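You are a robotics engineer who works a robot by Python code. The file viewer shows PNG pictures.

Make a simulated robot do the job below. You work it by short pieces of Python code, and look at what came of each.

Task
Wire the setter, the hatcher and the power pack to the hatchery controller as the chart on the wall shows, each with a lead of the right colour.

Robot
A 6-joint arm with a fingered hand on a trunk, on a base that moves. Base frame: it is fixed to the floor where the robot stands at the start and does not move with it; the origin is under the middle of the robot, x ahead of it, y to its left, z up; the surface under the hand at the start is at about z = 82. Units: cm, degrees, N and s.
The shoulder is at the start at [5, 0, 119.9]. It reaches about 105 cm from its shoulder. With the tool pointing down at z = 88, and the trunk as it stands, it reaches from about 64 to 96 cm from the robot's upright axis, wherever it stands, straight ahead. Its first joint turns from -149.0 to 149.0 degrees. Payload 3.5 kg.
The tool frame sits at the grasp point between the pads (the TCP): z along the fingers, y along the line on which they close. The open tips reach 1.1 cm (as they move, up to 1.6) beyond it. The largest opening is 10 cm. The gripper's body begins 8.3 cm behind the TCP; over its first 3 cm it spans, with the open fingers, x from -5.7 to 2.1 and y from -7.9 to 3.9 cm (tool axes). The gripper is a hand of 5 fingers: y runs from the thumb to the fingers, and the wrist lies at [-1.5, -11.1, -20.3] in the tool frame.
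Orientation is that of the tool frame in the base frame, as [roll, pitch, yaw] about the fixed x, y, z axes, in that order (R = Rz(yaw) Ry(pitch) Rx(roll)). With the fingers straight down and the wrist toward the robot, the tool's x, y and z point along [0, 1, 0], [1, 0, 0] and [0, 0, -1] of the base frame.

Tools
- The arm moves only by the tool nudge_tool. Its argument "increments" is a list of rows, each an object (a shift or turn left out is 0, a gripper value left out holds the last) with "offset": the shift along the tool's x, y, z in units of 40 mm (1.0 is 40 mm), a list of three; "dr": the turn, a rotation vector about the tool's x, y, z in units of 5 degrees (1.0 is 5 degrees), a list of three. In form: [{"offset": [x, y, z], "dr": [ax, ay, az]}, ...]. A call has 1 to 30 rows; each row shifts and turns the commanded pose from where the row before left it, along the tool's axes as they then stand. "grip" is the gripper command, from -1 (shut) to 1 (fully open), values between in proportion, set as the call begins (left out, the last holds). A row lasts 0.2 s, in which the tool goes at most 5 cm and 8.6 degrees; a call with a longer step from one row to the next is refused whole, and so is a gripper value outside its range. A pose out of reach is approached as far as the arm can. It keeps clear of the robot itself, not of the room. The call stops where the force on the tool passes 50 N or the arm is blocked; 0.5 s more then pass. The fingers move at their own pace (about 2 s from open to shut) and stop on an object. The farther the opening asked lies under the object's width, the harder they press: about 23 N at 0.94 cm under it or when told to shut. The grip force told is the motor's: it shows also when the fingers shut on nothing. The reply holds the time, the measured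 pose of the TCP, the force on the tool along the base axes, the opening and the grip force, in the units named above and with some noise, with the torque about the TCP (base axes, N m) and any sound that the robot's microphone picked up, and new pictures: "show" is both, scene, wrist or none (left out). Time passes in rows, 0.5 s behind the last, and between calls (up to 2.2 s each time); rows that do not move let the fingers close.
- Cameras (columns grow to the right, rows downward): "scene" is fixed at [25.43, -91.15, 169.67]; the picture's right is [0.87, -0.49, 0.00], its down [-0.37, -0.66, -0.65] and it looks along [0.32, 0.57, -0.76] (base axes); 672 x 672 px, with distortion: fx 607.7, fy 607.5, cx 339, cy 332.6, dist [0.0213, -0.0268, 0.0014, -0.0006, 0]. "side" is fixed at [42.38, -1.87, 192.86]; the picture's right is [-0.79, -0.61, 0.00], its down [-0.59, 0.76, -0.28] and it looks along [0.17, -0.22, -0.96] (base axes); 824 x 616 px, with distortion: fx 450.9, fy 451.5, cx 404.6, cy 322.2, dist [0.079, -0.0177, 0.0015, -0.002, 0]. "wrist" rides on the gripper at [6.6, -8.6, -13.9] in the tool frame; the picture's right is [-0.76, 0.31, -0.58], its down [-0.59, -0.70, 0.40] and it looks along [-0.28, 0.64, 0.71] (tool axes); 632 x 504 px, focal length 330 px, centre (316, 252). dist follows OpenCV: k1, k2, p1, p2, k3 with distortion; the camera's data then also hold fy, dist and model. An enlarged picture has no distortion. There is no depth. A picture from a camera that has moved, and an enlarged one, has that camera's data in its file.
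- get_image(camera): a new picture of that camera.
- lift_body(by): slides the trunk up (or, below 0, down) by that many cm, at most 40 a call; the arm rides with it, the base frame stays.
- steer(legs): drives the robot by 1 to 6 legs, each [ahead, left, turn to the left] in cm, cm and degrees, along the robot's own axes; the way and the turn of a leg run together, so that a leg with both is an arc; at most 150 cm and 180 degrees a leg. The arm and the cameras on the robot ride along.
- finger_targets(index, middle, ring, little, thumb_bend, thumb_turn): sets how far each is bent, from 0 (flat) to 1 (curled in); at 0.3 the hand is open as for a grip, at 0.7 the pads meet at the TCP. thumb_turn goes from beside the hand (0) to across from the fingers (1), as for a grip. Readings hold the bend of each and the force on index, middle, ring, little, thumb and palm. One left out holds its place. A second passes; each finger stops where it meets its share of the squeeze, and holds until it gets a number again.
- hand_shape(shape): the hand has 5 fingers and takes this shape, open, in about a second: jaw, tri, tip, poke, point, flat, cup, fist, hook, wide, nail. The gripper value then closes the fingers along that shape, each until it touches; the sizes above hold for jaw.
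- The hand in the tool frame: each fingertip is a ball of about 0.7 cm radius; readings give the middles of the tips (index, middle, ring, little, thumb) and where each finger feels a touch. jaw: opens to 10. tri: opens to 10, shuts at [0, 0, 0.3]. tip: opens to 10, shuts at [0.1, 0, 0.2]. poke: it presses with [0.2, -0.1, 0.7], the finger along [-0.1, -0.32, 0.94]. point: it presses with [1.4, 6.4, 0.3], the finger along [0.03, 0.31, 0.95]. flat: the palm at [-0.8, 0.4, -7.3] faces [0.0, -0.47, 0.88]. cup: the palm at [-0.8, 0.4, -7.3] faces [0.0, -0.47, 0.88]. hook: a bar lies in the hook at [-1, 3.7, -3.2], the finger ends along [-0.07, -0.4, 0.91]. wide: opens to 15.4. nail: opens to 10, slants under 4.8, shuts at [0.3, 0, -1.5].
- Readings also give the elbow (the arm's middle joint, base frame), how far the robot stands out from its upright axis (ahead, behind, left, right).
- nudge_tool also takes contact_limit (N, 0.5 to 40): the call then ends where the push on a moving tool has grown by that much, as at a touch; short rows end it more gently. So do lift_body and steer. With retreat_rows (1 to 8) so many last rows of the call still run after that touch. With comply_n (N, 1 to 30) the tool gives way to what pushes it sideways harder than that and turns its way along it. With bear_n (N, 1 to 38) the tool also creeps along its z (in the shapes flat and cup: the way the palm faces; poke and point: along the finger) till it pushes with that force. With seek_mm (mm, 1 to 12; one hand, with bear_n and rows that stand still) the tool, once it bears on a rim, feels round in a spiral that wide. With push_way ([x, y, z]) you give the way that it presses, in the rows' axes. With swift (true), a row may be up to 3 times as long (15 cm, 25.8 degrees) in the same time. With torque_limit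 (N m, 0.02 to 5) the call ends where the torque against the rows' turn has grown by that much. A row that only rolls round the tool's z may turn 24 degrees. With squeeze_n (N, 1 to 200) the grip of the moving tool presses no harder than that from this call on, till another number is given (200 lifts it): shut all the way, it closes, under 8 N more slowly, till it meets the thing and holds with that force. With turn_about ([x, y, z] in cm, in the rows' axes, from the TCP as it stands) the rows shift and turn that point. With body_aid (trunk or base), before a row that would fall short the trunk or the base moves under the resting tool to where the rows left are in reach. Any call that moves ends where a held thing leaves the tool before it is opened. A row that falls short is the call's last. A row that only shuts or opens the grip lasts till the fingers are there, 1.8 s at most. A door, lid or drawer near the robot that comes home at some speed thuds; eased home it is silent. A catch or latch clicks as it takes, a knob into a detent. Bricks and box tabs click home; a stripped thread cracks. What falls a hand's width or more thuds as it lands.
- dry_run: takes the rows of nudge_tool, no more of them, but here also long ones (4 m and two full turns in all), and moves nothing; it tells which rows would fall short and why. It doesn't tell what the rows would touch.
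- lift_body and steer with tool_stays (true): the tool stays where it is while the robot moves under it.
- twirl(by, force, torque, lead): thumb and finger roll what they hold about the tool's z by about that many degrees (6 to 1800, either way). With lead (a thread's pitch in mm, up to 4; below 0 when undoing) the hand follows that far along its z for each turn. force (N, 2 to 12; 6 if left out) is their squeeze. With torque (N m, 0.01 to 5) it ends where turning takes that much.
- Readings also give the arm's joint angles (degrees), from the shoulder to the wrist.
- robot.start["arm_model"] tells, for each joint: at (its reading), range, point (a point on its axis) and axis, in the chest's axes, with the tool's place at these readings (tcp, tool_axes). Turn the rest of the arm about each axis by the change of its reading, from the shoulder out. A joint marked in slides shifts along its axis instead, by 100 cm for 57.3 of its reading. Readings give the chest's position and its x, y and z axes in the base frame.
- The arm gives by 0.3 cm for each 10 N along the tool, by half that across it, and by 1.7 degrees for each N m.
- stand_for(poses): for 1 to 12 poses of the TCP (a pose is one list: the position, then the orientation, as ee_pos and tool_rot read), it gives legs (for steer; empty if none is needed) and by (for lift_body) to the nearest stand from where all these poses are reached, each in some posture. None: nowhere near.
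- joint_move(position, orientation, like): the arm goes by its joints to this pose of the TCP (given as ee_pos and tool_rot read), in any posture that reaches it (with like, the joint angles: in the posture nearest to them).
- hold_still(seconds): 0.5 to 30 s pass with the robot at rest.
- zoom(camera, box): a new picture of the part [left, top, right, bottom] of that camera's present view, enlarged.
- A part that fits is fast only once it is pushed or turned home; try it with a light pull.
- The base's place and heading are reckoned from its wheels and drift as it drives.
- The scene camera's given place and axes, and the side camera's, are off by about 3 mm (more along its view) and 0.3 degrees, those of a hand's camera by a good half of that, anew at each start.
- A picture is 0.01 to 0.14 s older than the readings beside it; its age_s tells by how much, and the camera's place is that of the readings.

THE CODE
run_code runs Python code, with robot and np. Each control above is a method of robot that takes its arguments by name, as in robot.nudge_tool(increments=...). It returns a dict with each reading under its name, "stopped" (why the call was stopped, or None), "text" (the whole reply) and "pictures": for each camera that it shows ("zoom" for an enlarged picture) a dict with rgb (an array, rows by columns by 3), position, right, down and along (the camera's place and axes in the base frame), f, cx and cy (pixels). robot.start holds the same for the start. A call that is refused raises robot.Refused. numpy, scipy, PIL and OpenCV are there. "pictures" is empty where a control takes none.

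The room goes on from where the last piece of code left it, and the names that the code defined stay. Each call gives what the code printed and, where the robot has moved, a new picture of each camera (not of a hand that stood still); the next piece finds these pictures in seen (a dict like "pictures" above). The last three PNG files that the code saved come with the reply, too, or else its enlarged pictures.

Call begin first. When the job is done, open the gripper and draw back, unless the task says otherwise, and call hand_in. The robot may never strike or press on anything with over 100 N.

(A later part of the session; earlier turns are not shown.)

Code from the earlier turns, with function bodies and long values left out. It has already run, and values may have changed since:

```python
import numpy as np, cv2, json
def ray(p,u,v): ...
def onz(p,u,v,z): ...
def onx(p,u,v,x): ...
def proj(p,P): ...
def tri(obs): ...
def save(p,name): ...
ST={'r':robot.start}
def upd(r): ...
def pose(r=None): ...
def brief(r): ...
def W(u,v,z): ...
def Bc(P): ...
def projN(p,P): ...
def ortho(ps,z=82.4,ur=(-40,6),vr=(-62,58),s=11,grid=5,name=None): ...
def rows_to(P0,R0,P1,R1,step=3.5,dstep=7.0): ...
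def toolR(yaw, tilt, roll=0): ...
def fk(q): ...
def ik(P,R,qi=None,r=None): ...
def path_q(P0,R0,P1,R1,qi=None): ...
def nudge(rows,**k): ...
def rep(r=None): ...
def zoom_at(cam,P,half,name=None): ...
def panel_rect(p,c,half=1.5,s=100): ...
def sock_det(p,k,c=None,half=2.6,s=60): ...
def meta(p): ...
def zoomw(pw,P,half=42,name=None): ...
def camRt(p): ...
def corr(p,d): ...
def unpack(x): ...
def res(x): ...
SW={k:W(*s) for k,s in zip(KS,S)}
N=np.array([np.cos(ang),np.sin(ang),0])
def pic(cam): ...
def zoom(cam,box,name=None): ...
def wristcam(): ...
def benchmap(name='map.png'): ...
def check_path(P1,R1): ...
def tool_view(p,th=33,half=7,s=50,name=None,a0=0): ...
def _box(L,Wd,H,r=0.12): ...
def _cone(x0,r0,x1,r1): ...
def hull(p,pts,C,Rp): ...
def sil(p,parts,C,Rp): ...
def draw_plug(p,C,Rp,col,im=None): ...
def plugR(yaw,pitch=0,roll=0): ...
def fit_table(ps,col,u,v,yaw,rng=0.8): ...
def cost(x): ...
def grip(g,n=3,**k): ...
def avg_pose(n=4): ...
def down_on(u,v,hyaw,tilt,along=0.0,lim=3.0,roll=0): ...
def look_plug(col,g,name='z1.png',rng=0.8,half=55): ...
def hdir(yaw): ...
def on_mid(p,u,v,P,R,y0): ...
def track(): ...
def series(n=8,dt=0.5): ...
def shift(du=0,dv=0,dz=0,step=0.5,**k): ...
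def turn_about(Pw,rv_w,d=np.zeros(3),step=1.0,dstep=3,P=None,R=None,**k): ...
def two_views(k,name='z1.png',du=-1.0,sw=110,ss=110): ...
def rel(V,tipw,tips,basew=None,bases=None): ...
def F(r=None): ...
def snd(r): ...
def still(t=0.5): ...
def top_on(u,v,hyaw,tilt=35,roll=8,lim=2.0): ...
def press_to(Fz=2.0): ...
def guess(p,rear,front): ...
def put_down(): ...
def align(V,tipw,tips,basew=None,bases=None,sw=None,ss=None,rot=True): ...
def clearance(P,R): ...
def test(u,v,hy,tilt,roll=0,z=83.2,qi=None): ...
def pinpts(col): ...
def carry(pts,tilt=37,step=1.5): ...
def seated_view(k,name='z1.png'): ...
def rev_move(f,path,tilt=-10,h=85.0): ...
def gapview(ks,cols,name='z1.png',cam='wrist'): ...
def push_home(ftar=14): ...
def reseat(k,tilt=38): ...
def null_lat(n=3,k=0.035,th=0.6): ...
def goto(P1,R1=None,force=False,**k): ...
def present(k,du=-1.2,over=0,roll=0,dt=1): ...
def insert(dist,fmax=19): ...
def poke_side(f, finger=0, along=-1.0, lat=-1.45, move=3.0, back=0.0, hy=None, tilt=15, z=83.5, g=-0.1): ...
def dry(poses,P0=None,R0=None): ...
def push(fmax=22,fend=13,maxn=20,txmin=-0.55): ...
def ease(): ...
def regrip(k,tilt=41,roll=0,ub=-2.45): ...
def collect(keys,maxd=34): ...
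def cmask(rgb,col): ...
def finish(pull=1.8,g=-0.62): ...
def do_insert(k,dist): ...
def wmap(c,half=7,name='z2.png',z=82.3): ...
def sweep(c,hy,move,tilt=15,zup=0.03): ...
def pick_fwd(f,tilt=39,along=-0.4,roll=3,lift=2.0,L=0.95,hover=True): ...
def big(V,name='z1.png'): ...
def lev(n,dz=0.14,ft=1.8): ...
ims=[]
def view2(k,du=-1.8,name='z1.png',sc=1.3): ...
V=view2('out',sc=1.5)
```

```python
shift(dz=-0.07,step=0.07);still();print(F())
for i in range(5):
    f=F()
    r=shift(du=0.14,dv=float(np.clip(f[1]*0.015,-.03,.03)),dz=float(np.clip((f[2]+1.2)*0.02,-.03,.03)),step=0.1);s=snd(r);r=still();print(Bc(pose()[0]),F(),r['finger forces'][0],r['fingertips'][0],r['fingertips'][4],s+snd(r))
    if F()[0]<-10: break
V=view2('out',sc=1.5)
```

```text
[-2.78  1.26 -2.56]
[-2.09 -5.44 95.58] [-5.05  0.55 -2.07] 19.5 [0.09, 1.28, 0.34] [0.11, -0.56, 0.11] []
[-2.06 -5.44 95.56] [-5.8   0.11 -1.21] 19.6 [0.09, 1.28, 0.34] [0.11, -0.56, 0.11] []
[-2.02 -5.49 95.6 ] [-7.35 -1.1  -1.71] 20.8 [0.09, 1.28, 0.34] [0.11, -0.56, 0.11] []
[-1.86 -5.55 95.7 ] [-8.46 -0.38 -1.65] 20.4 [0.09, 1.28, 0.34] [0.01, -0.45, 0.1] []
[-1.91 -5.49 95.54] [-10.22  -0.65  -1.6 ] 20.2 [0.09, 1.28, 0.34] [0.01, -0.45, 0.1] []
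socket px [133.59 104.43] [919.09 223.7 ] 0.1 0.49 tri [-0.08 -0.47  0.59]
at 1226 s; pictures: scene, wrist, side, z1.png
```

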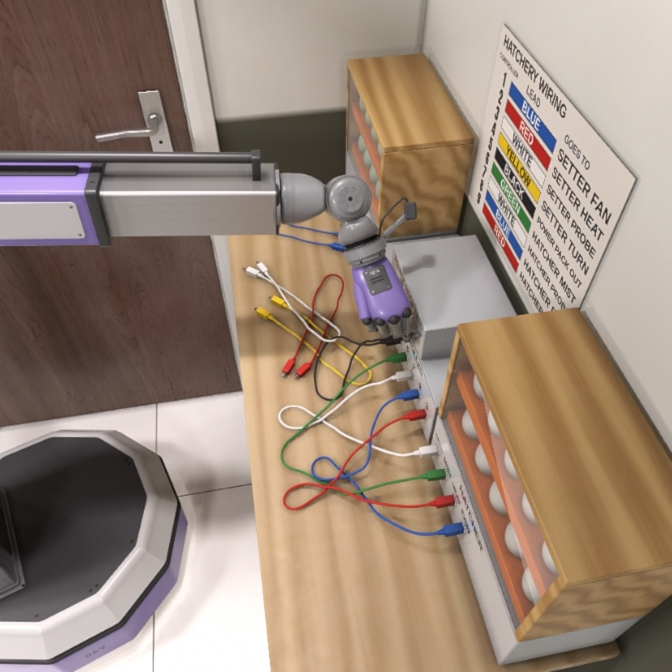

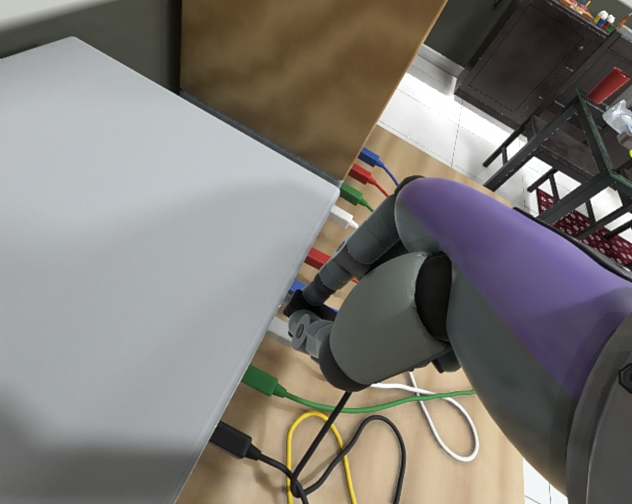

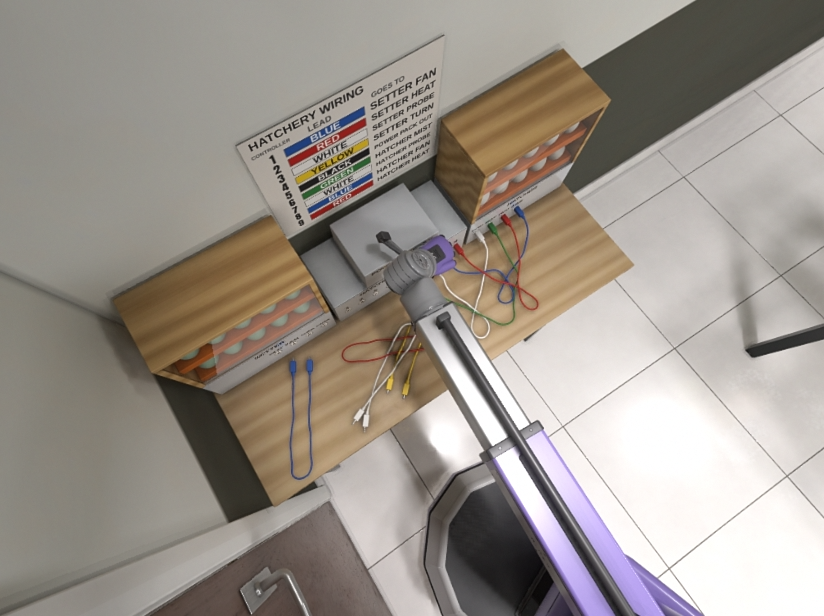

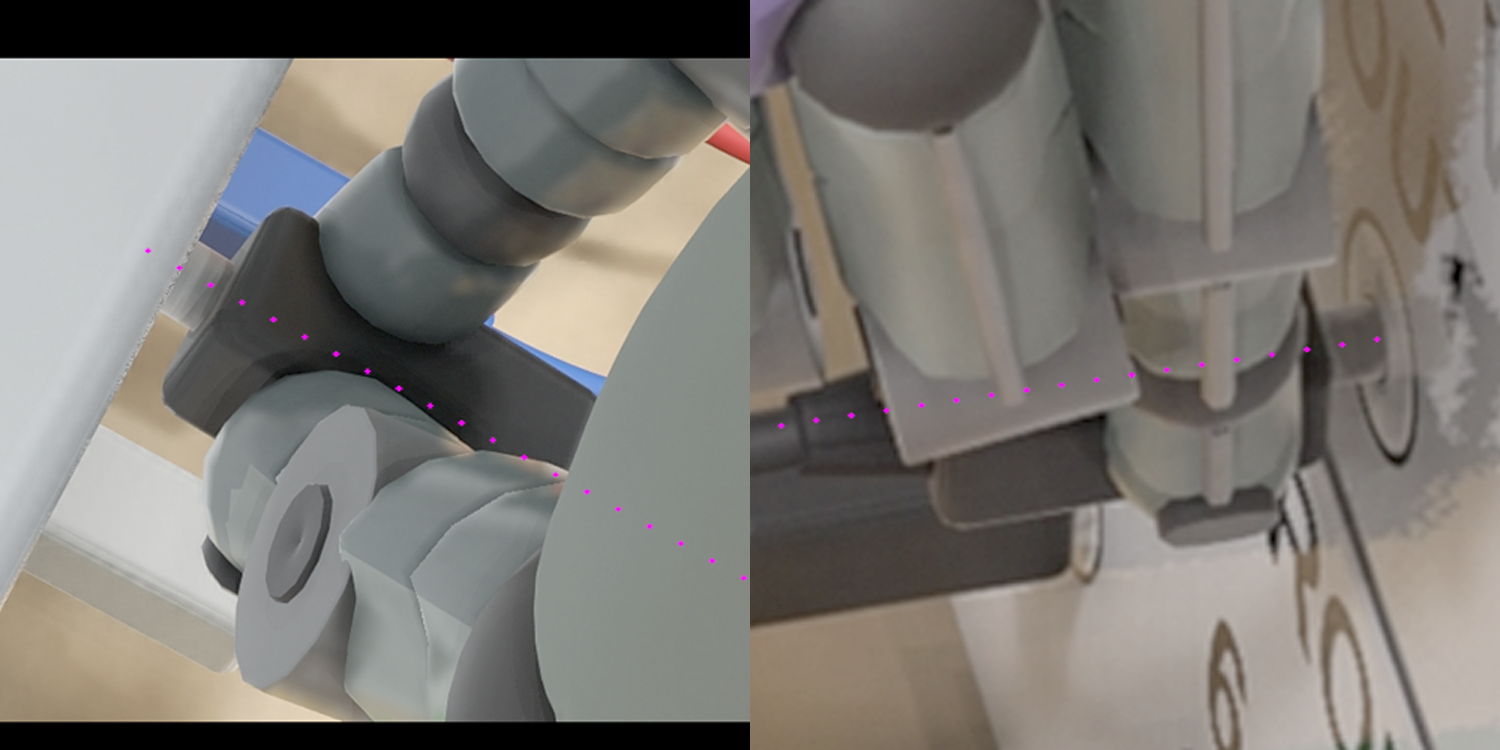

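```python
ease()
r=grip(-0.5,n=5);rep();print(r['fingertips'][0],r['fingertips'][4])
shift(du=-0.4,dv=-0.4,step=0.2);still();rep()
V=view2('out',sc=1.2)
```

```text
eased [-0.07 -0.65  0.25] [0.3  0.13 0.37]
t=1233 uvz [-1.97 -5.64 95.55] yaw 2.7 tilt 16.2 F [0.23 0.14 0.06] gap 2.24 ff [0.0, 0.0, 0.0, 0.0, 0.1, 0.0] q [23.3, 85.8, 0.0, 12.1, -36.8, -69.3, 96.4] 
[-0.02, 1.95, 0.32] [0.03, -2.0, 0.34]
t=1234 uvz [-2.39 -6.07 95.6 ] yaw 2.6 tilt 16.2 F [-0.43  0.16 -0.06] gap 2.24 ff [0.0, 0.0, 0.0, 0.1, 0.0, 0.0] q [23.7, 85.8, 0.0, 11.9, -36.8, -69.1, 96.1] 
socket px [100.02 165.51] [919.57 223.81] 0.16 0.31 tri [ 0.   -0.01  0.03]
at 1234 s; pictures: scene, wrist, side, z1.png
```

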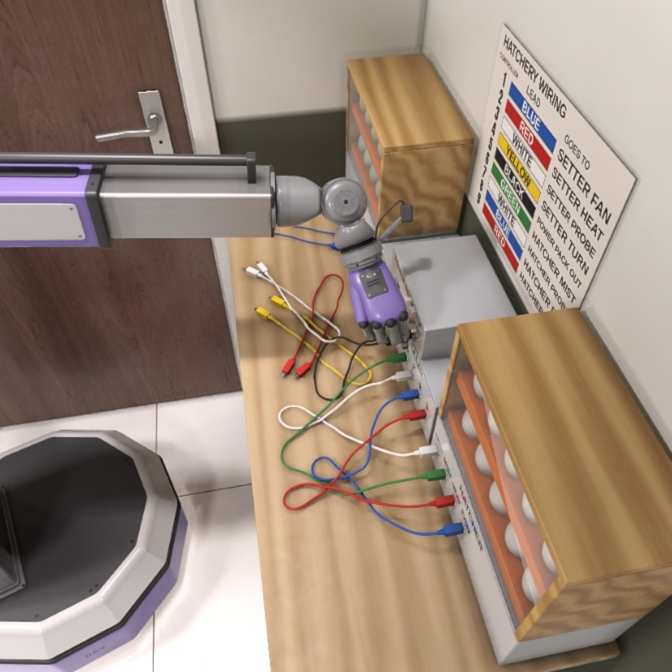

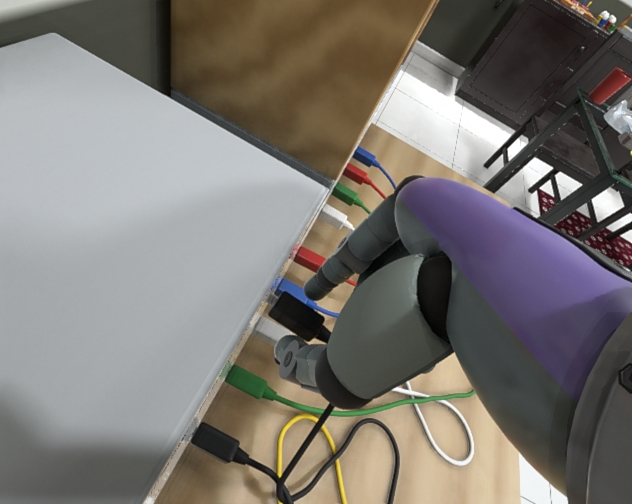

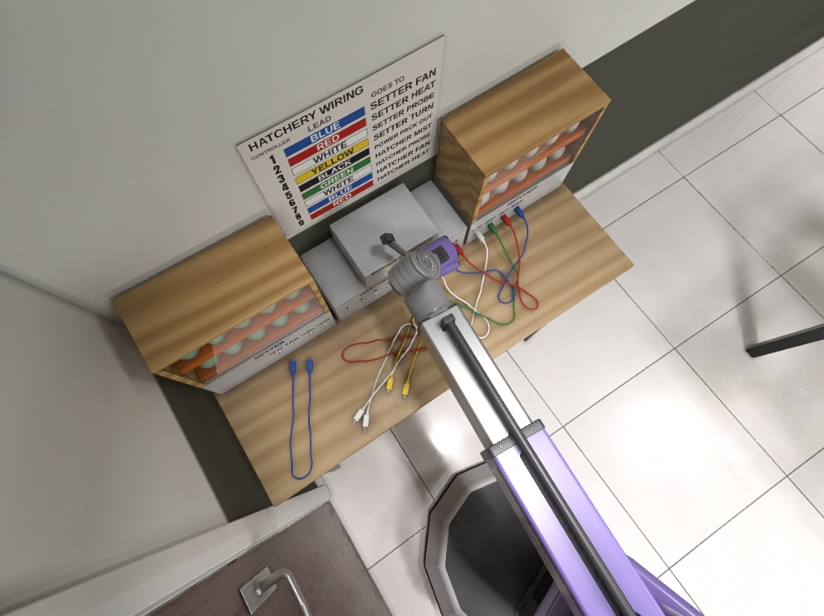

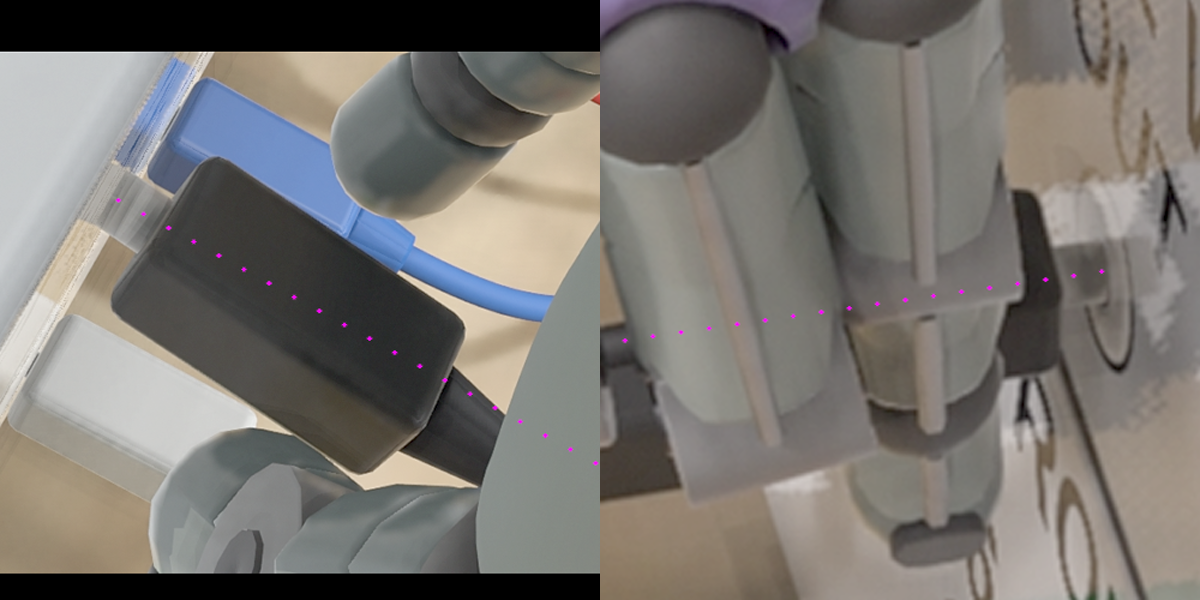

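```python
regrip('out',tilt=38)
ok=push(fmax=19);print(ok)
V=view2('out',sc=1.2)
```

```text
t=1244 uvz [-2.7  -6.2  95.23] yaw 2.6 tilt 16.1 F [-0.61 -0.49 -0.04] gap 0.49 ff [22.4, 0.0, 0.0, 0.1, 21.3, 0.0] q [23.8, 85.5, 0.0, 11.8, -36.8, -68.9, 96.3] 
[0.19, 1.01, 0.23] [0.01, -1.2, 0.14] [[0.23, 0.6, 0.21], None, None, None, [-0.03, -0.69, 0.33]]
[-2.14 -0.57 -0.04]
-2.80/-5.3/-0.18 | -2.48/-7.7/-0.18 | -2.42/-10.5/-0.14 | -2.41/-9.1/-0.24 | -2.22/-10.4/-0.24 ['heard: snap'] | -2.20/-13.8/-0.20 [-13.84   0.87   0.19]
True
socket px [136.04  99.02] [919.53 223.42] 0.08 0.26 tri [-0.08 -0.51  0.65]
at 1253 s; pictures: scene, wrist, side, z1.png
```

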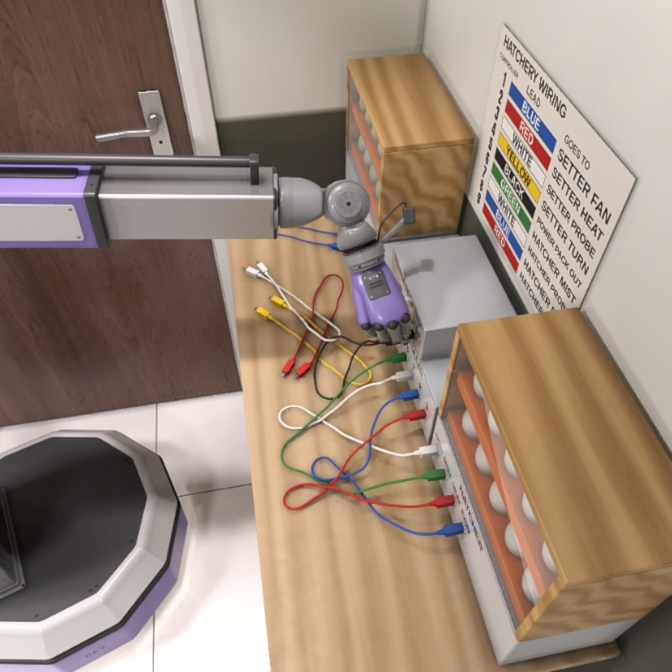

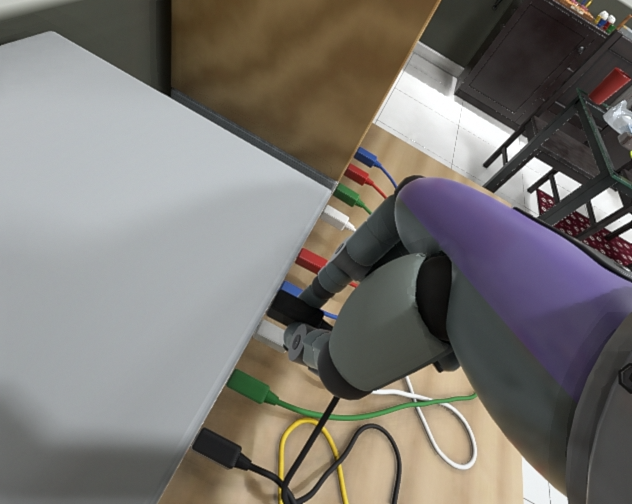

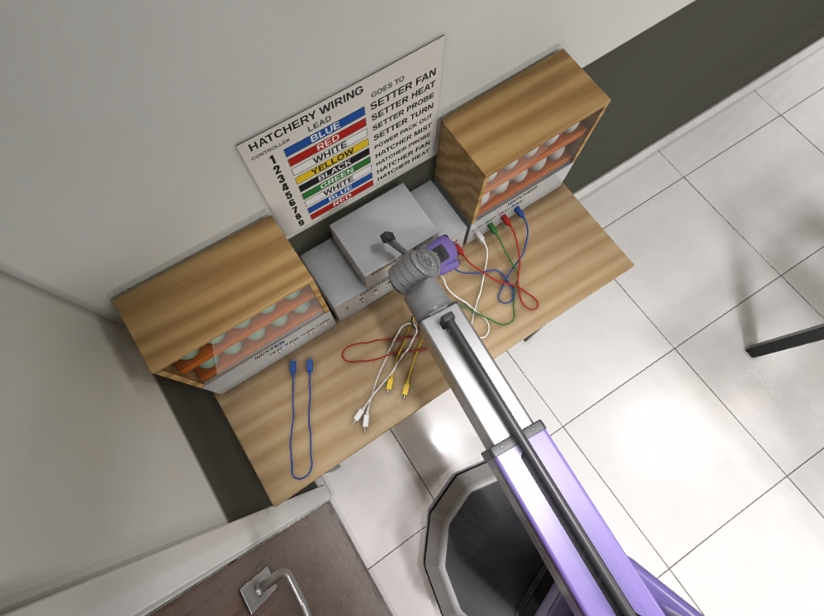

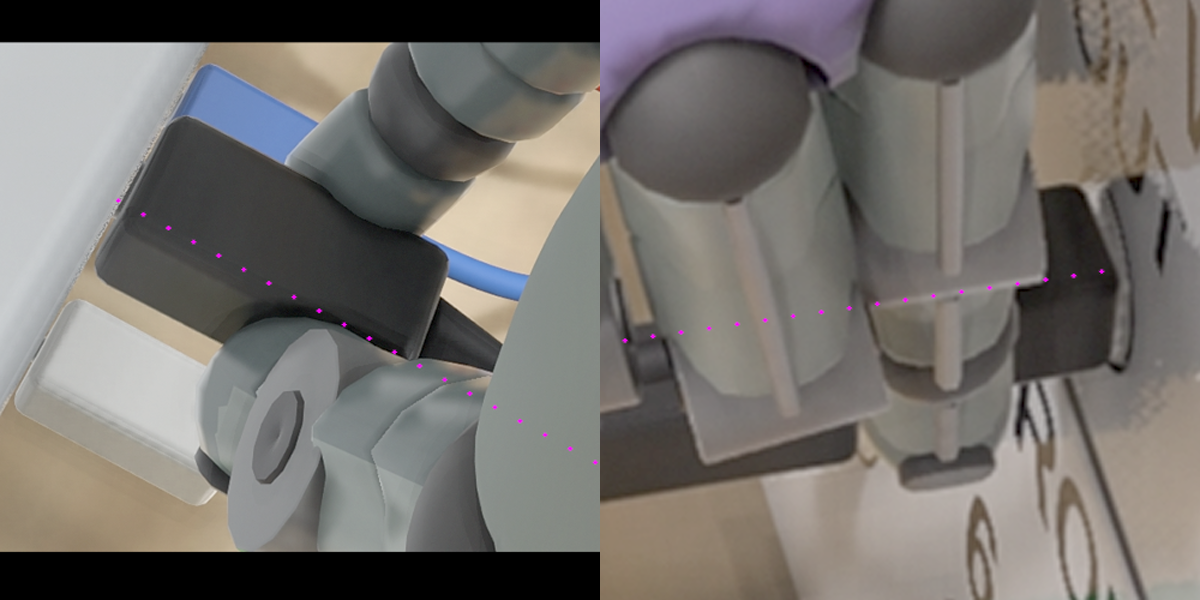

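```python
finish()
P,R=pose();print(dry([(P,toolR(0,38))]))
print(ST['r']['text'][:900])
```

```text
pull [(-2.21, -7.5), (-2.36, -0.7), (-2.39, 1.2), (-2.37, 3.4)]
rest F [-1.99  2.37  1.14]
[] [0.0, 0.0, 0.1, 0.1, 0.0, 0.0] 2.45
[0.0, 0.0, 0.0, 0.1, 0.1, 0.0] []
t=1266 uvz [-5.04 -6.3  99.73] yaw 2.7 tilt 16.1 F [-0.13 -0.1   0.04] gap 2.38 ff [0.1, 0.0, 0.0, 0.0, 0.0, 0.0] q [24.0, 89.2, 0.0, 10.3, -36.0, -71.7, 93.6] 
ok
time_s: 1266.1
ee_pos: [62.19, -39.53, 99.73]
tool_rot: [-179.5, -16.1, -16.1]
contact_force: [-0.1, 0.5, 0.3]
mean force: [-0.15, -0.05, 0.04]
moment: [0.01, 0.04, -0.02]
finger_gap: 2.38
gripper_force: 0.1
shape: tip
bend: [0.62, 0.91, 0.94, 0.96, 0.63, 1.0]
finger forces: [0.1, 0.0, 0.0, 0.0, 0.0, 0.0]
fingertips: [[0.12, 1.7, 0.31], [-0.85, -1.26, -3.17], [-2.27, -1.67, -4.04], [-3.36, -1.62, -4.85], [0.03, -1.7, 0.31]]
joint angles: [24.0, 89.2, 0.0, 10.3, -36.0, -71.7, 93.6]
elbow: [49.06, -22.72, 119.08]
joints allow a turn about the tool's z of: [90.0, -240.0]
trunk travel left (down, up): [-69.4, 1.6]
robot x, y, heading: [-6.96, -0.16, -0.1]
stands out: [76.0, 32.8, 31.0, 43.0]
chest position: [-6.93, -0.04, 119.96]
chest axes: [[1.0, -0.001, -0.0008], [0.001, 1.0, 0.0001], [0.0008, -0.0001, 1.0]]
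at 1266 s; pictures: scene, wrist, side
```

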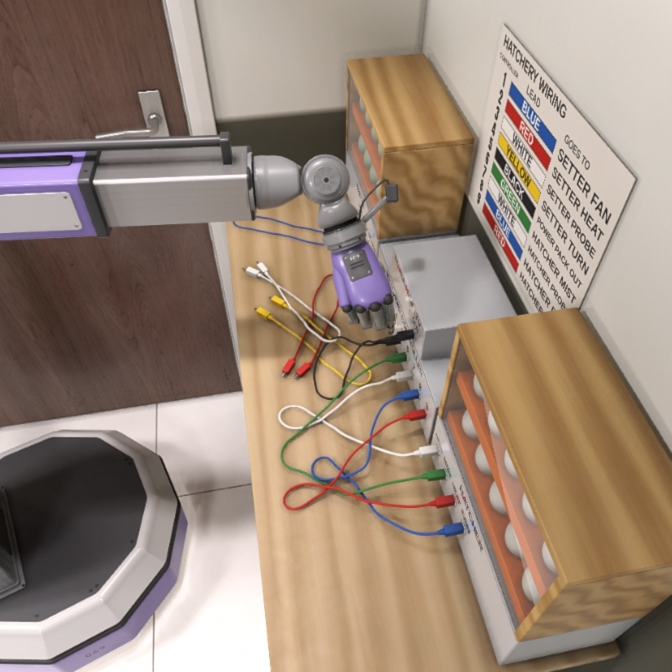

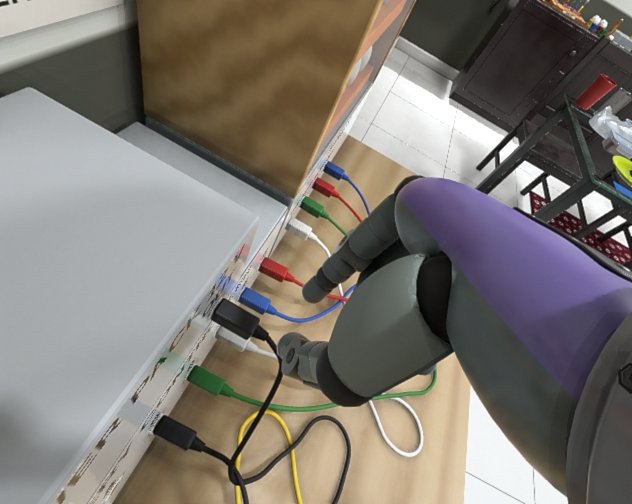

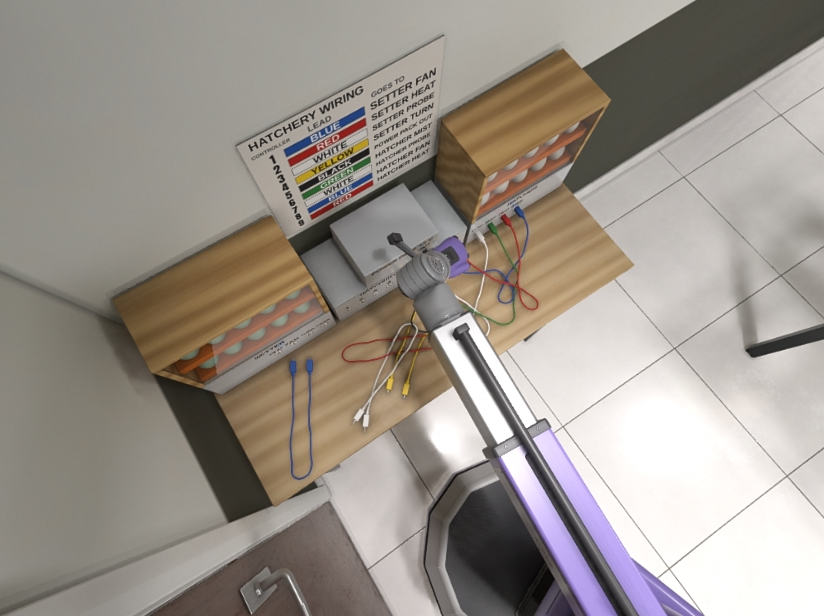

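```python
goto(W(-6,-9.7,101),toolR(0,24));still()
a=gapview(['out','5','9'],['black','black','red'],name=None)
b=gapview(['out','5','9'],['black','black','red'],name=None,cam='scene')
im=np.vstack([a,b]);save((255*(im/255.)**0.7).astype(np.uint8),'z1.png')
```

```text
at 1267 s; pictures: scene, wrist, side, z1.png
```

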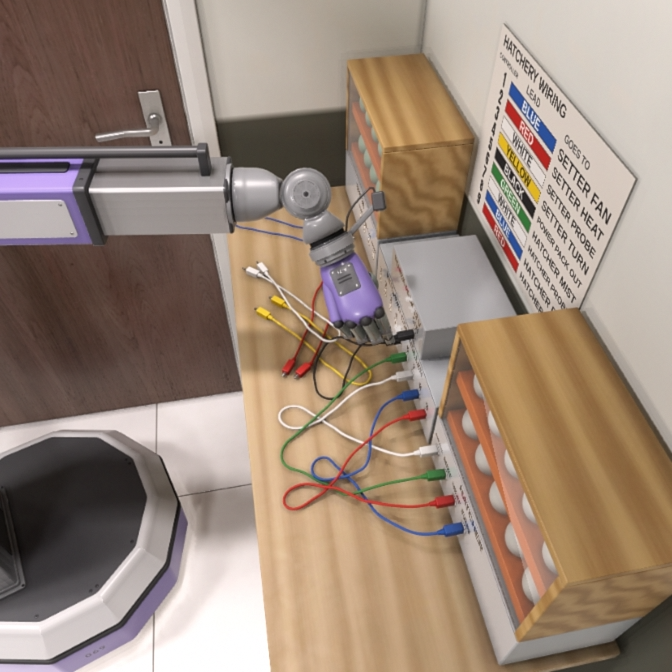

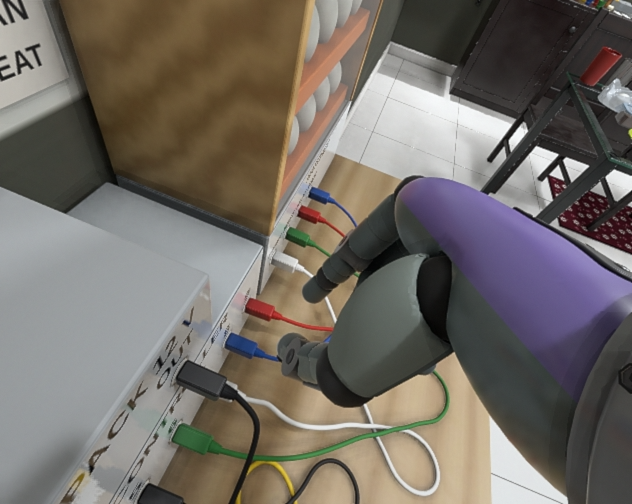

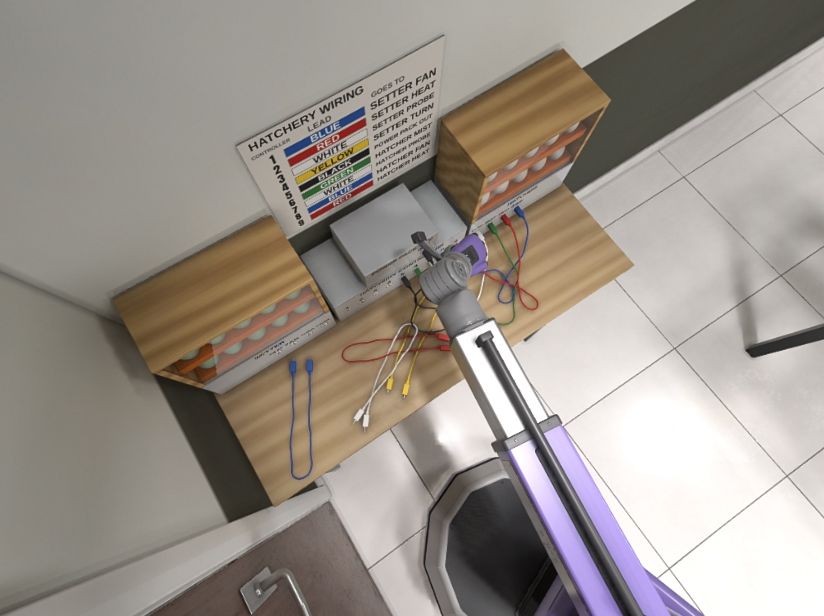

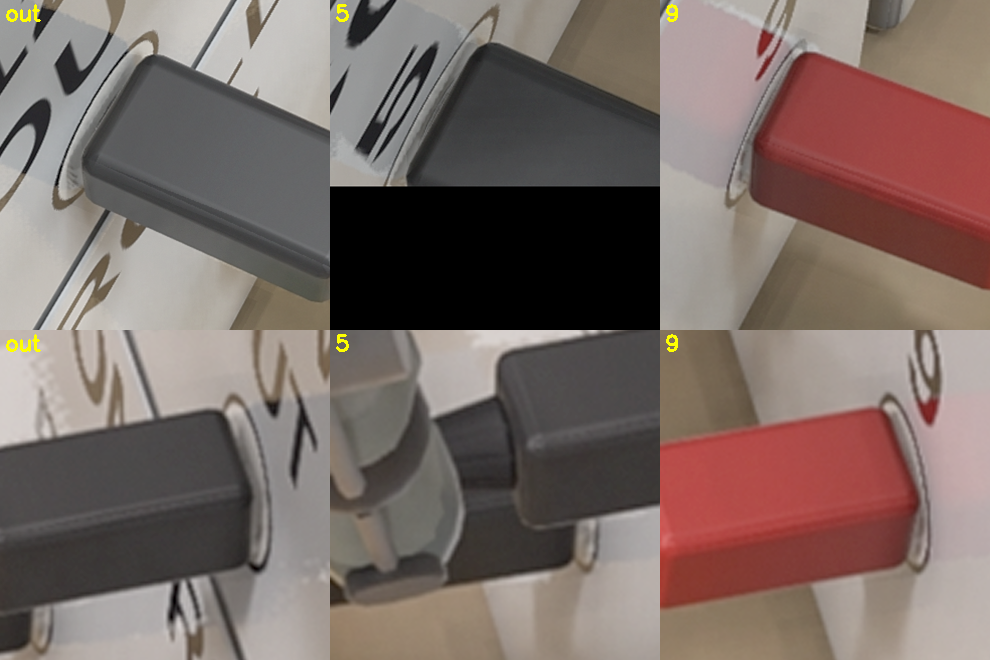

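```python
P=W(-3.2,-8.5,100.3);R=toolR(0,16);print(clearance(P,R))
goto(P,R,step=1.5);still()
print(Bc(wristcam()['position']))
a=gapview(['out','6','8','9'],['black']*4,name=None)
save((255*(a/255.)**0.7).astype(np.uint8),'z1.png')
```

```text
('midPIP', 4.5)
[ -0.62   0.04 115.35]
at 1269 s; pictures: scene, wrist, side, z1.png
```

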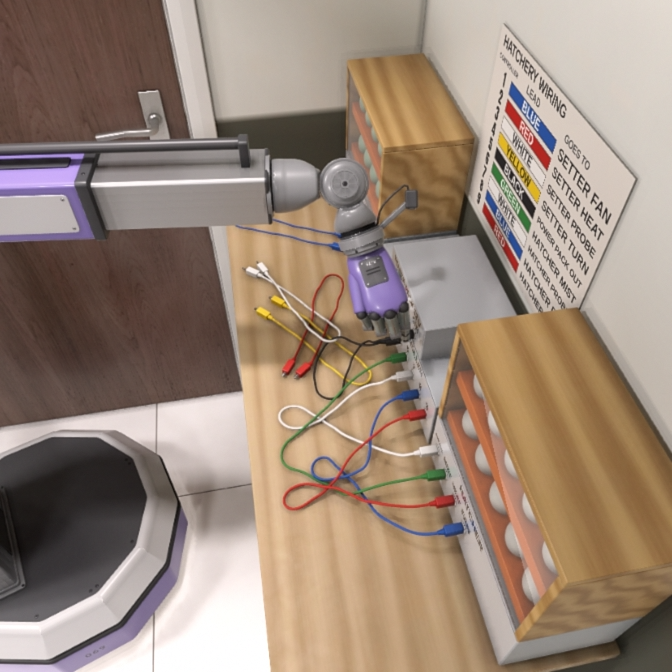

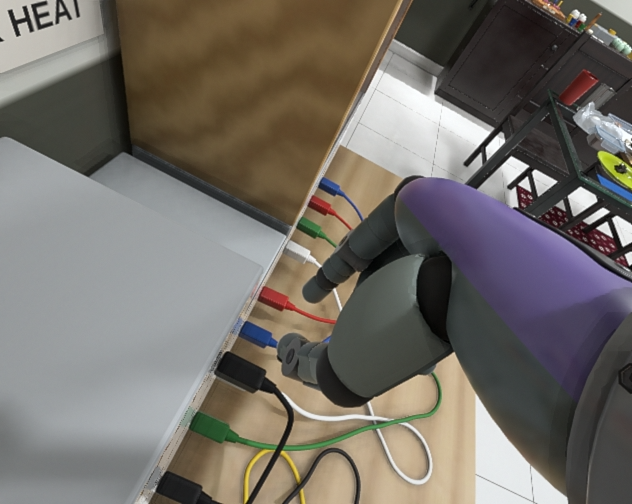

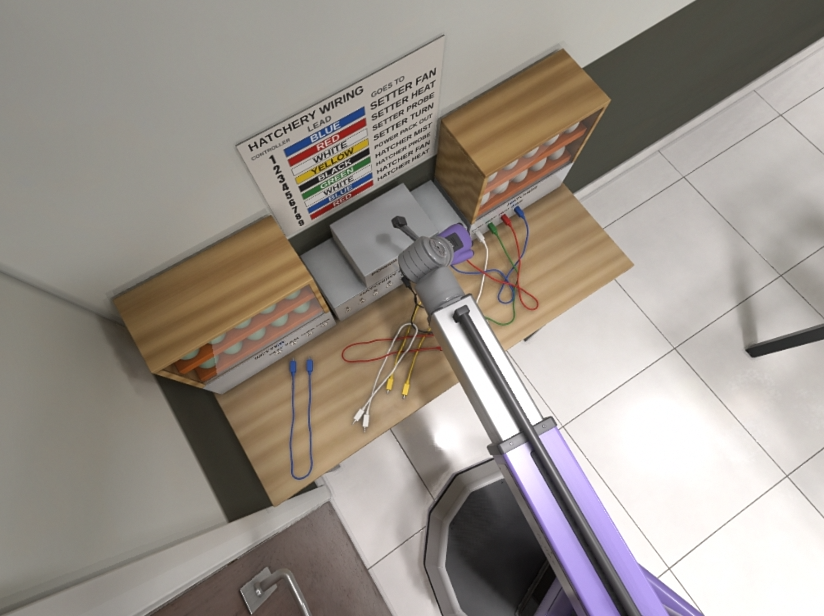

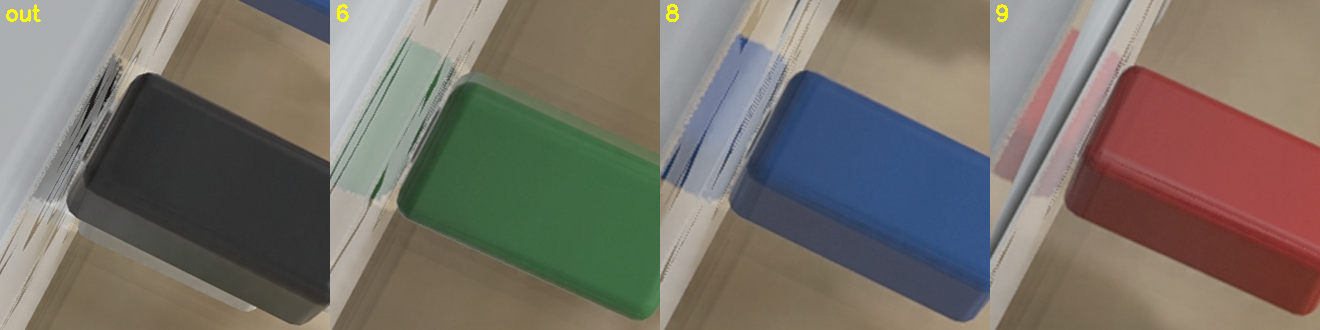

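```python
goto(W(-9,-10,102),toolR(10,20),step=2)
goto(W(-12,-25,100),toolR(25,22));still()
m=benchmap('map.png')
```

```text
at 1273 s; pictures: scene, wrist, side, map.png
```

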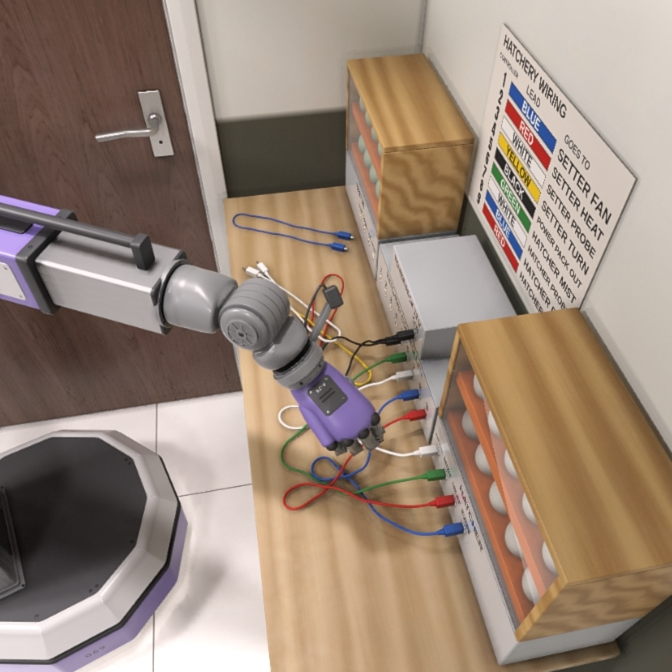

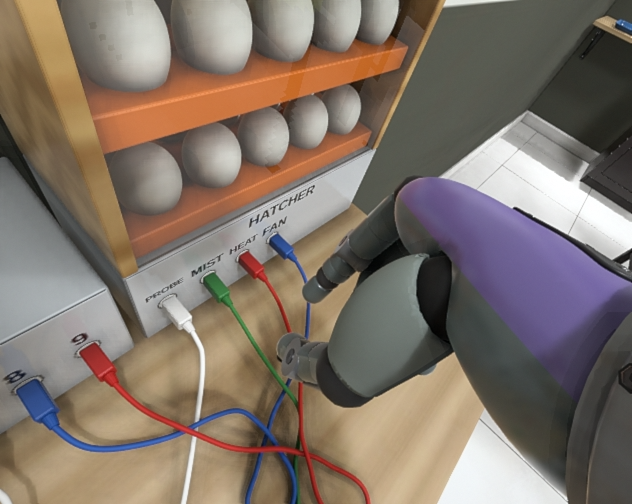

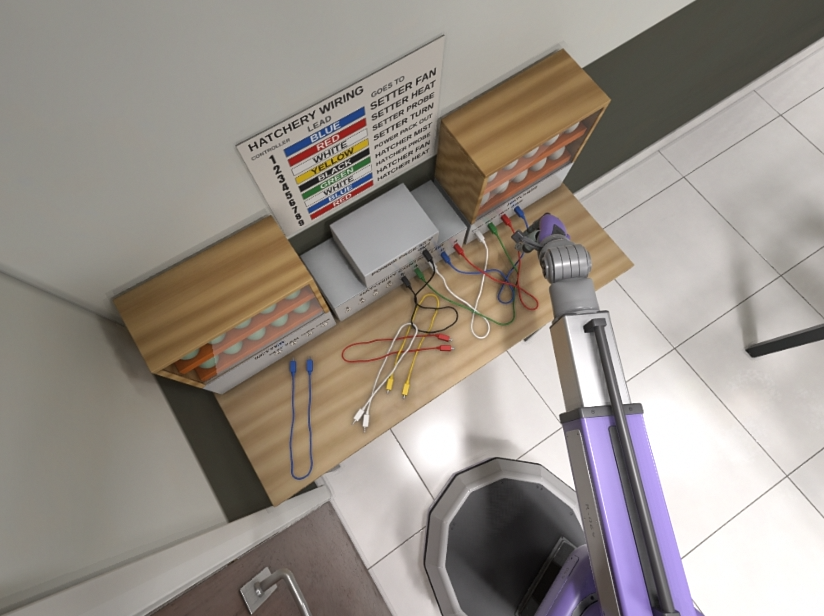

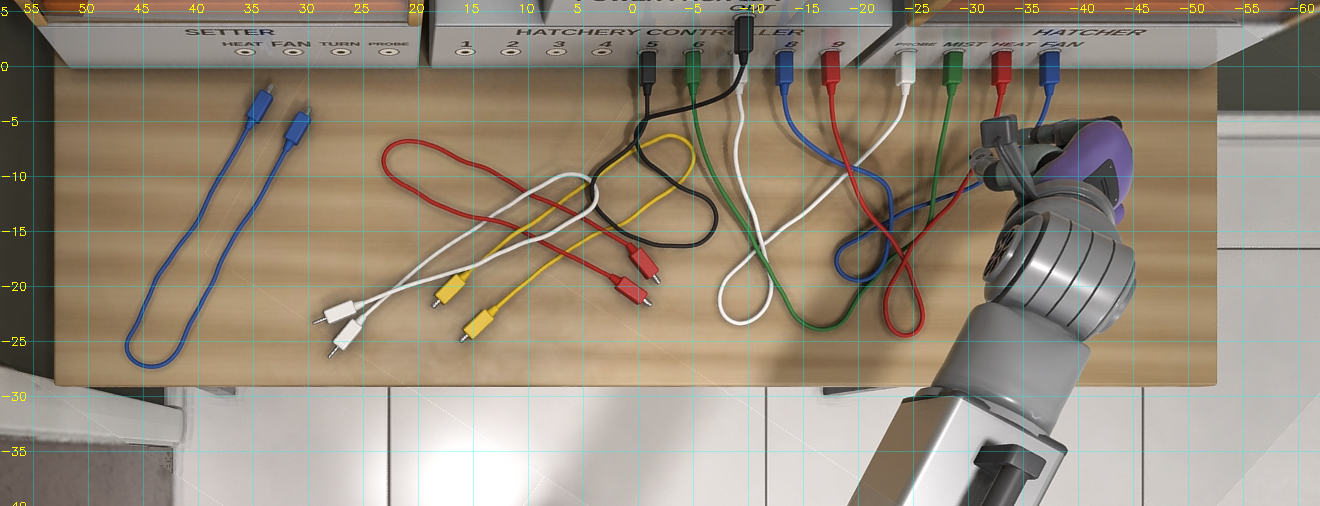

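```python
print(Bc(np.array([-7,0,0.])))
print([ (j.get('range'),) for j in robot.start['arm_model']['joints']] if 'joints' in robot.start['arm_model'] else robot.start['arm_model'])
for hy in (-30,-20,-10,0):
    for tilt in (30,39):
        test(-5.7,31,hy,tilt,3)
for hy in (-27,-15):
    for tilt in (30,39):
        test(-3.7,34.3,hy,tilt,3)
test(-2.5,31.1,0,40,0,z=87);test(-2.5,35.3,0,40,0,z=87);test(-2.5,16,0,40,0,z=87)
```

```text
[-83.24   9.01   0.  ]
{'at': [72.21, 101.71, 0.0, 13.12, 34.97, -88.97, -68.83], 'range': [[-147.0, 147.0], [38.0, 138.0], [0.0, 0.0], [0.0, 19.0], [-164.0, 164.0], [-115.0, 115.0], [-172.0, 172.0]], 'point': [[5.0, 0.1, -12.97], [5.0, 0.11, 0.03], [15.77, -33.45, 7.37], [23.22, -56.66, 12.45], [23.22, -56.66, 12.45], [26.21, -65.98, 14.49], [30.12, -65.98, 9.29]], 'axis': [[0.0, -0.0009, -1.0], [-0.9522, -0.3055, 0.0003], [0.0, 0.0, 0.0], [0.2992, -0.9322, 0.2039], [0.2992, -0.9322, 0.2039], [-0.7447, -0.3617, -0.5609], [0.6018, -0.0007, -0.7986]], 'slides': [False, False, False, True, False, False, False], 'tcp': [37.33, -64.5, -5.81], 'tool_axes': [[0.0, 1.0, -0.0009], [1.0, 0.0, 0.0], [0.0, -0.0009, -1.0]]}
(-5.7, 31, -30, 30, 3) ('cam', 0.6) [ -8.56  75.8   -0.    17.66 -40.04 -94.16 161.81]
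(-5.7, 31, -30, 39, 3) ('cam', 2.7) [-10.2   74.16  -0.    17.27 -46.45 -92.25 169.12]
(-5.7, 31, -20, 30, 3) ('cam', 2.0) [ -8.7   75.31   0.    16.18 -42.6  -87.48 154.97]
(-5.7, 31, -20, 39, 3) ('cam', 4.3) [-10.21  73.53   0.    15.61 -49.08 -84.72 163.15]
(-5.7, 31, -10, 30, 3) ('cam', 3.4) [ -8.48  74.78   0.    14.7  -44.52 -80.29 148.14]
(-5.7, 31, -10, 39, 3) ('cam', 5.9) [ -9.8   72.86  -0.    13.97 -51.13 -76.63 157.19]
(-5.7, 31, 0, 30, 3) ('cam', 4.9) [ -7.86  74.24  -0.    13.29 -45.72 -72.64 141.12]
(-5.7, 31, 0, 39, 3) ('thumb', 6.9) [ -8.9   72.18   0.    12.42 -52.54 -68.03 151.03]
(-3.7, 34.3, -27, 30, 3) ('cam', -1.0) [-10.1   76.24   0.    19.06 -40.48 -93.58 160.44]
(-3.7, 34.3, -27, 39, 3) ('cam', 1.2) [-11.67  74.64   0.    18.63 -46.91 -91.5  167.76]
(-3.7, 34.3, -15, 30, 3) ('cam', 0.7) [-10.17  75.68   0.    17.27 -43.32 -85.42 152.21]
(-3.7, 34.3, -15, 39, 3) ('cam', 3.1) [-11.56  73.93  -0.    16.63 -49.81 -82.31 160.55]
(-2.5, 31.1, 0, 40, 0) ('thumb', 3.8) [ -8.43  75.19  -0.    13.61 -54.7  -70.47 148.3 ]
(-2.5, 35.3, 0, 40, 0) ('thumb', 3.8) [-11.43  75.59  -0.    14.72 -54.39 -73.07 149.73]
(-2.5, 16, 0, 40, 0) ('thumb', 3.8) [  3.71  73.99  -0.    10.61 -55.29 -60.18 142.  ]
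at 1273 s; pictures: none, as the robot has not moved
```

```python
way=[(W(-10,-5,103),toolR(5,25)),(W(-9,14,97),toolR(-5,32)),(W(-8,28,90),toolR(-20,36,3))]
print(dry(way))
for P,R in way: print(clearance(P,R))
for P,R in way: goto(P,R)
goto(W(-6.3,31.2,87),toolR(-28,36,3),fix=1);still();rep()
f,fill,im=look_plug('blue',(-5.7,31,-30))
```

```text
ok
('midPIP', 11.6)
('cam', 8.0)
('cam', 5.9)
t=1281 uvz [-6.44 31.16 87.06] yaw -28.2 tilt 35.9 F [-0.13 -0.28 -0.14] gap 2.4 ff [0.1, 0.0, 0.0, 0.0, 0.1, 0.1] q [-10.0, 77.5, 0.0, 16.1, -44.6, -93.5, 163.9] 
plug blue [ -4.94  29.96 -13.66] fill 0.12
at 1281 s; pictures: scene, wrist, side, z1.png
```

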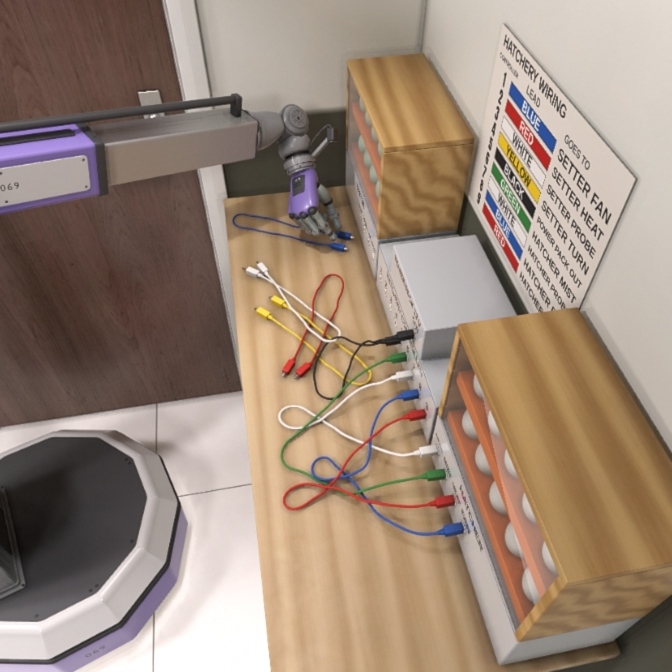

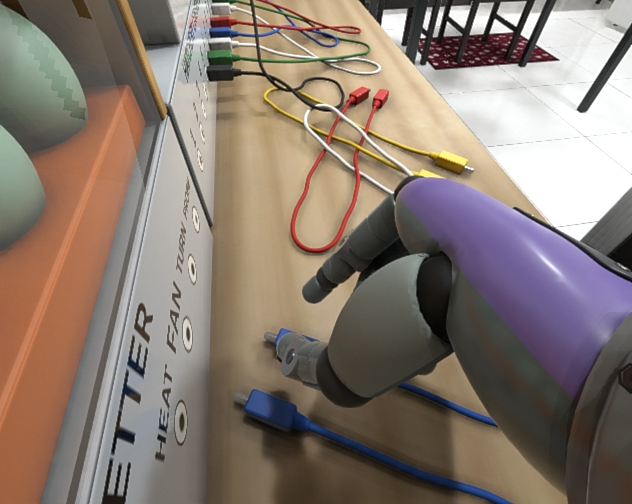

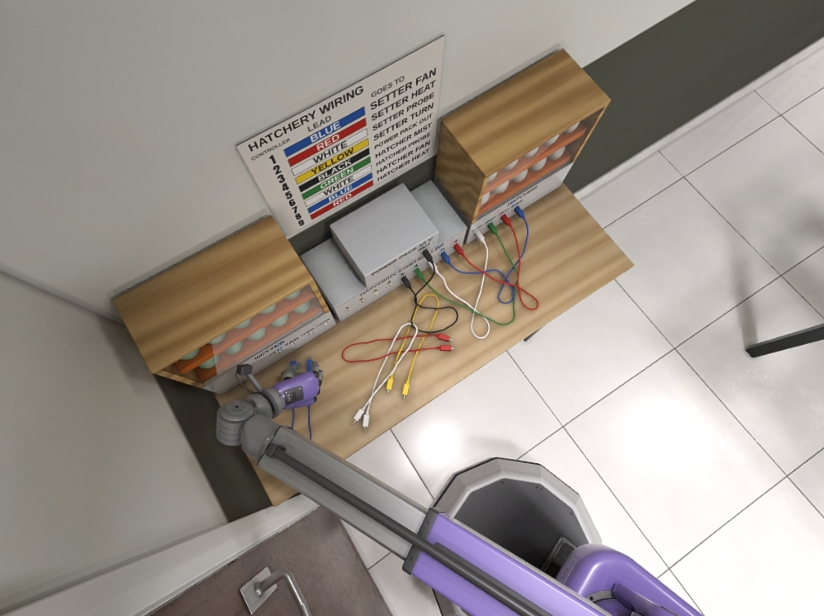

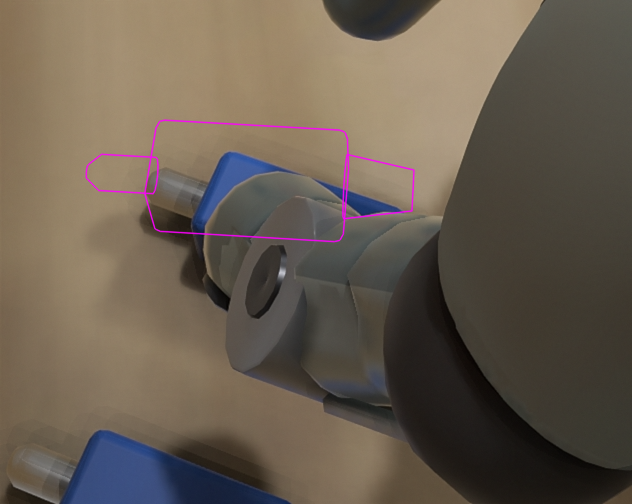

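```python
fa,fill,ima=look_plug('blue',(-3.7,34.3,-27),name=None)
goto(W(-9.8,32.0,86.5),toolR(-26,35,3),fix=1);still();rep()
fb,fill,imb=look_plug('blue',(-5.7,31,-30),name=None)
fa2,fill,ima2=look_plug('blue',(-3.7,34.3,-27),name=None)
save(np.hstack([ima,imb]),'z1.png')
```

```text
plug blue [ -3.55  34.27 -31.13] fill 0.93
t=1283 uvz [-9.89 32.08 86.7 ] yaw -25.8 tilt 34.9 F [ 0.06 -0.01 -0.06] gap 2.4 ff [0.0, 0.0, 0.0, 0.0, 0.0, 0.0] q [-11.9, 76.7, 0.0, 14.5, -44.2, -93.1, 163.4] 
plug blue [ -5.5   30.86 -30.29] fill 0.98
plug blue [ -3.52  34.29 -30.73] fill 0.96
at 1283 s; pictures: scene, wrist, side, z1.png
```

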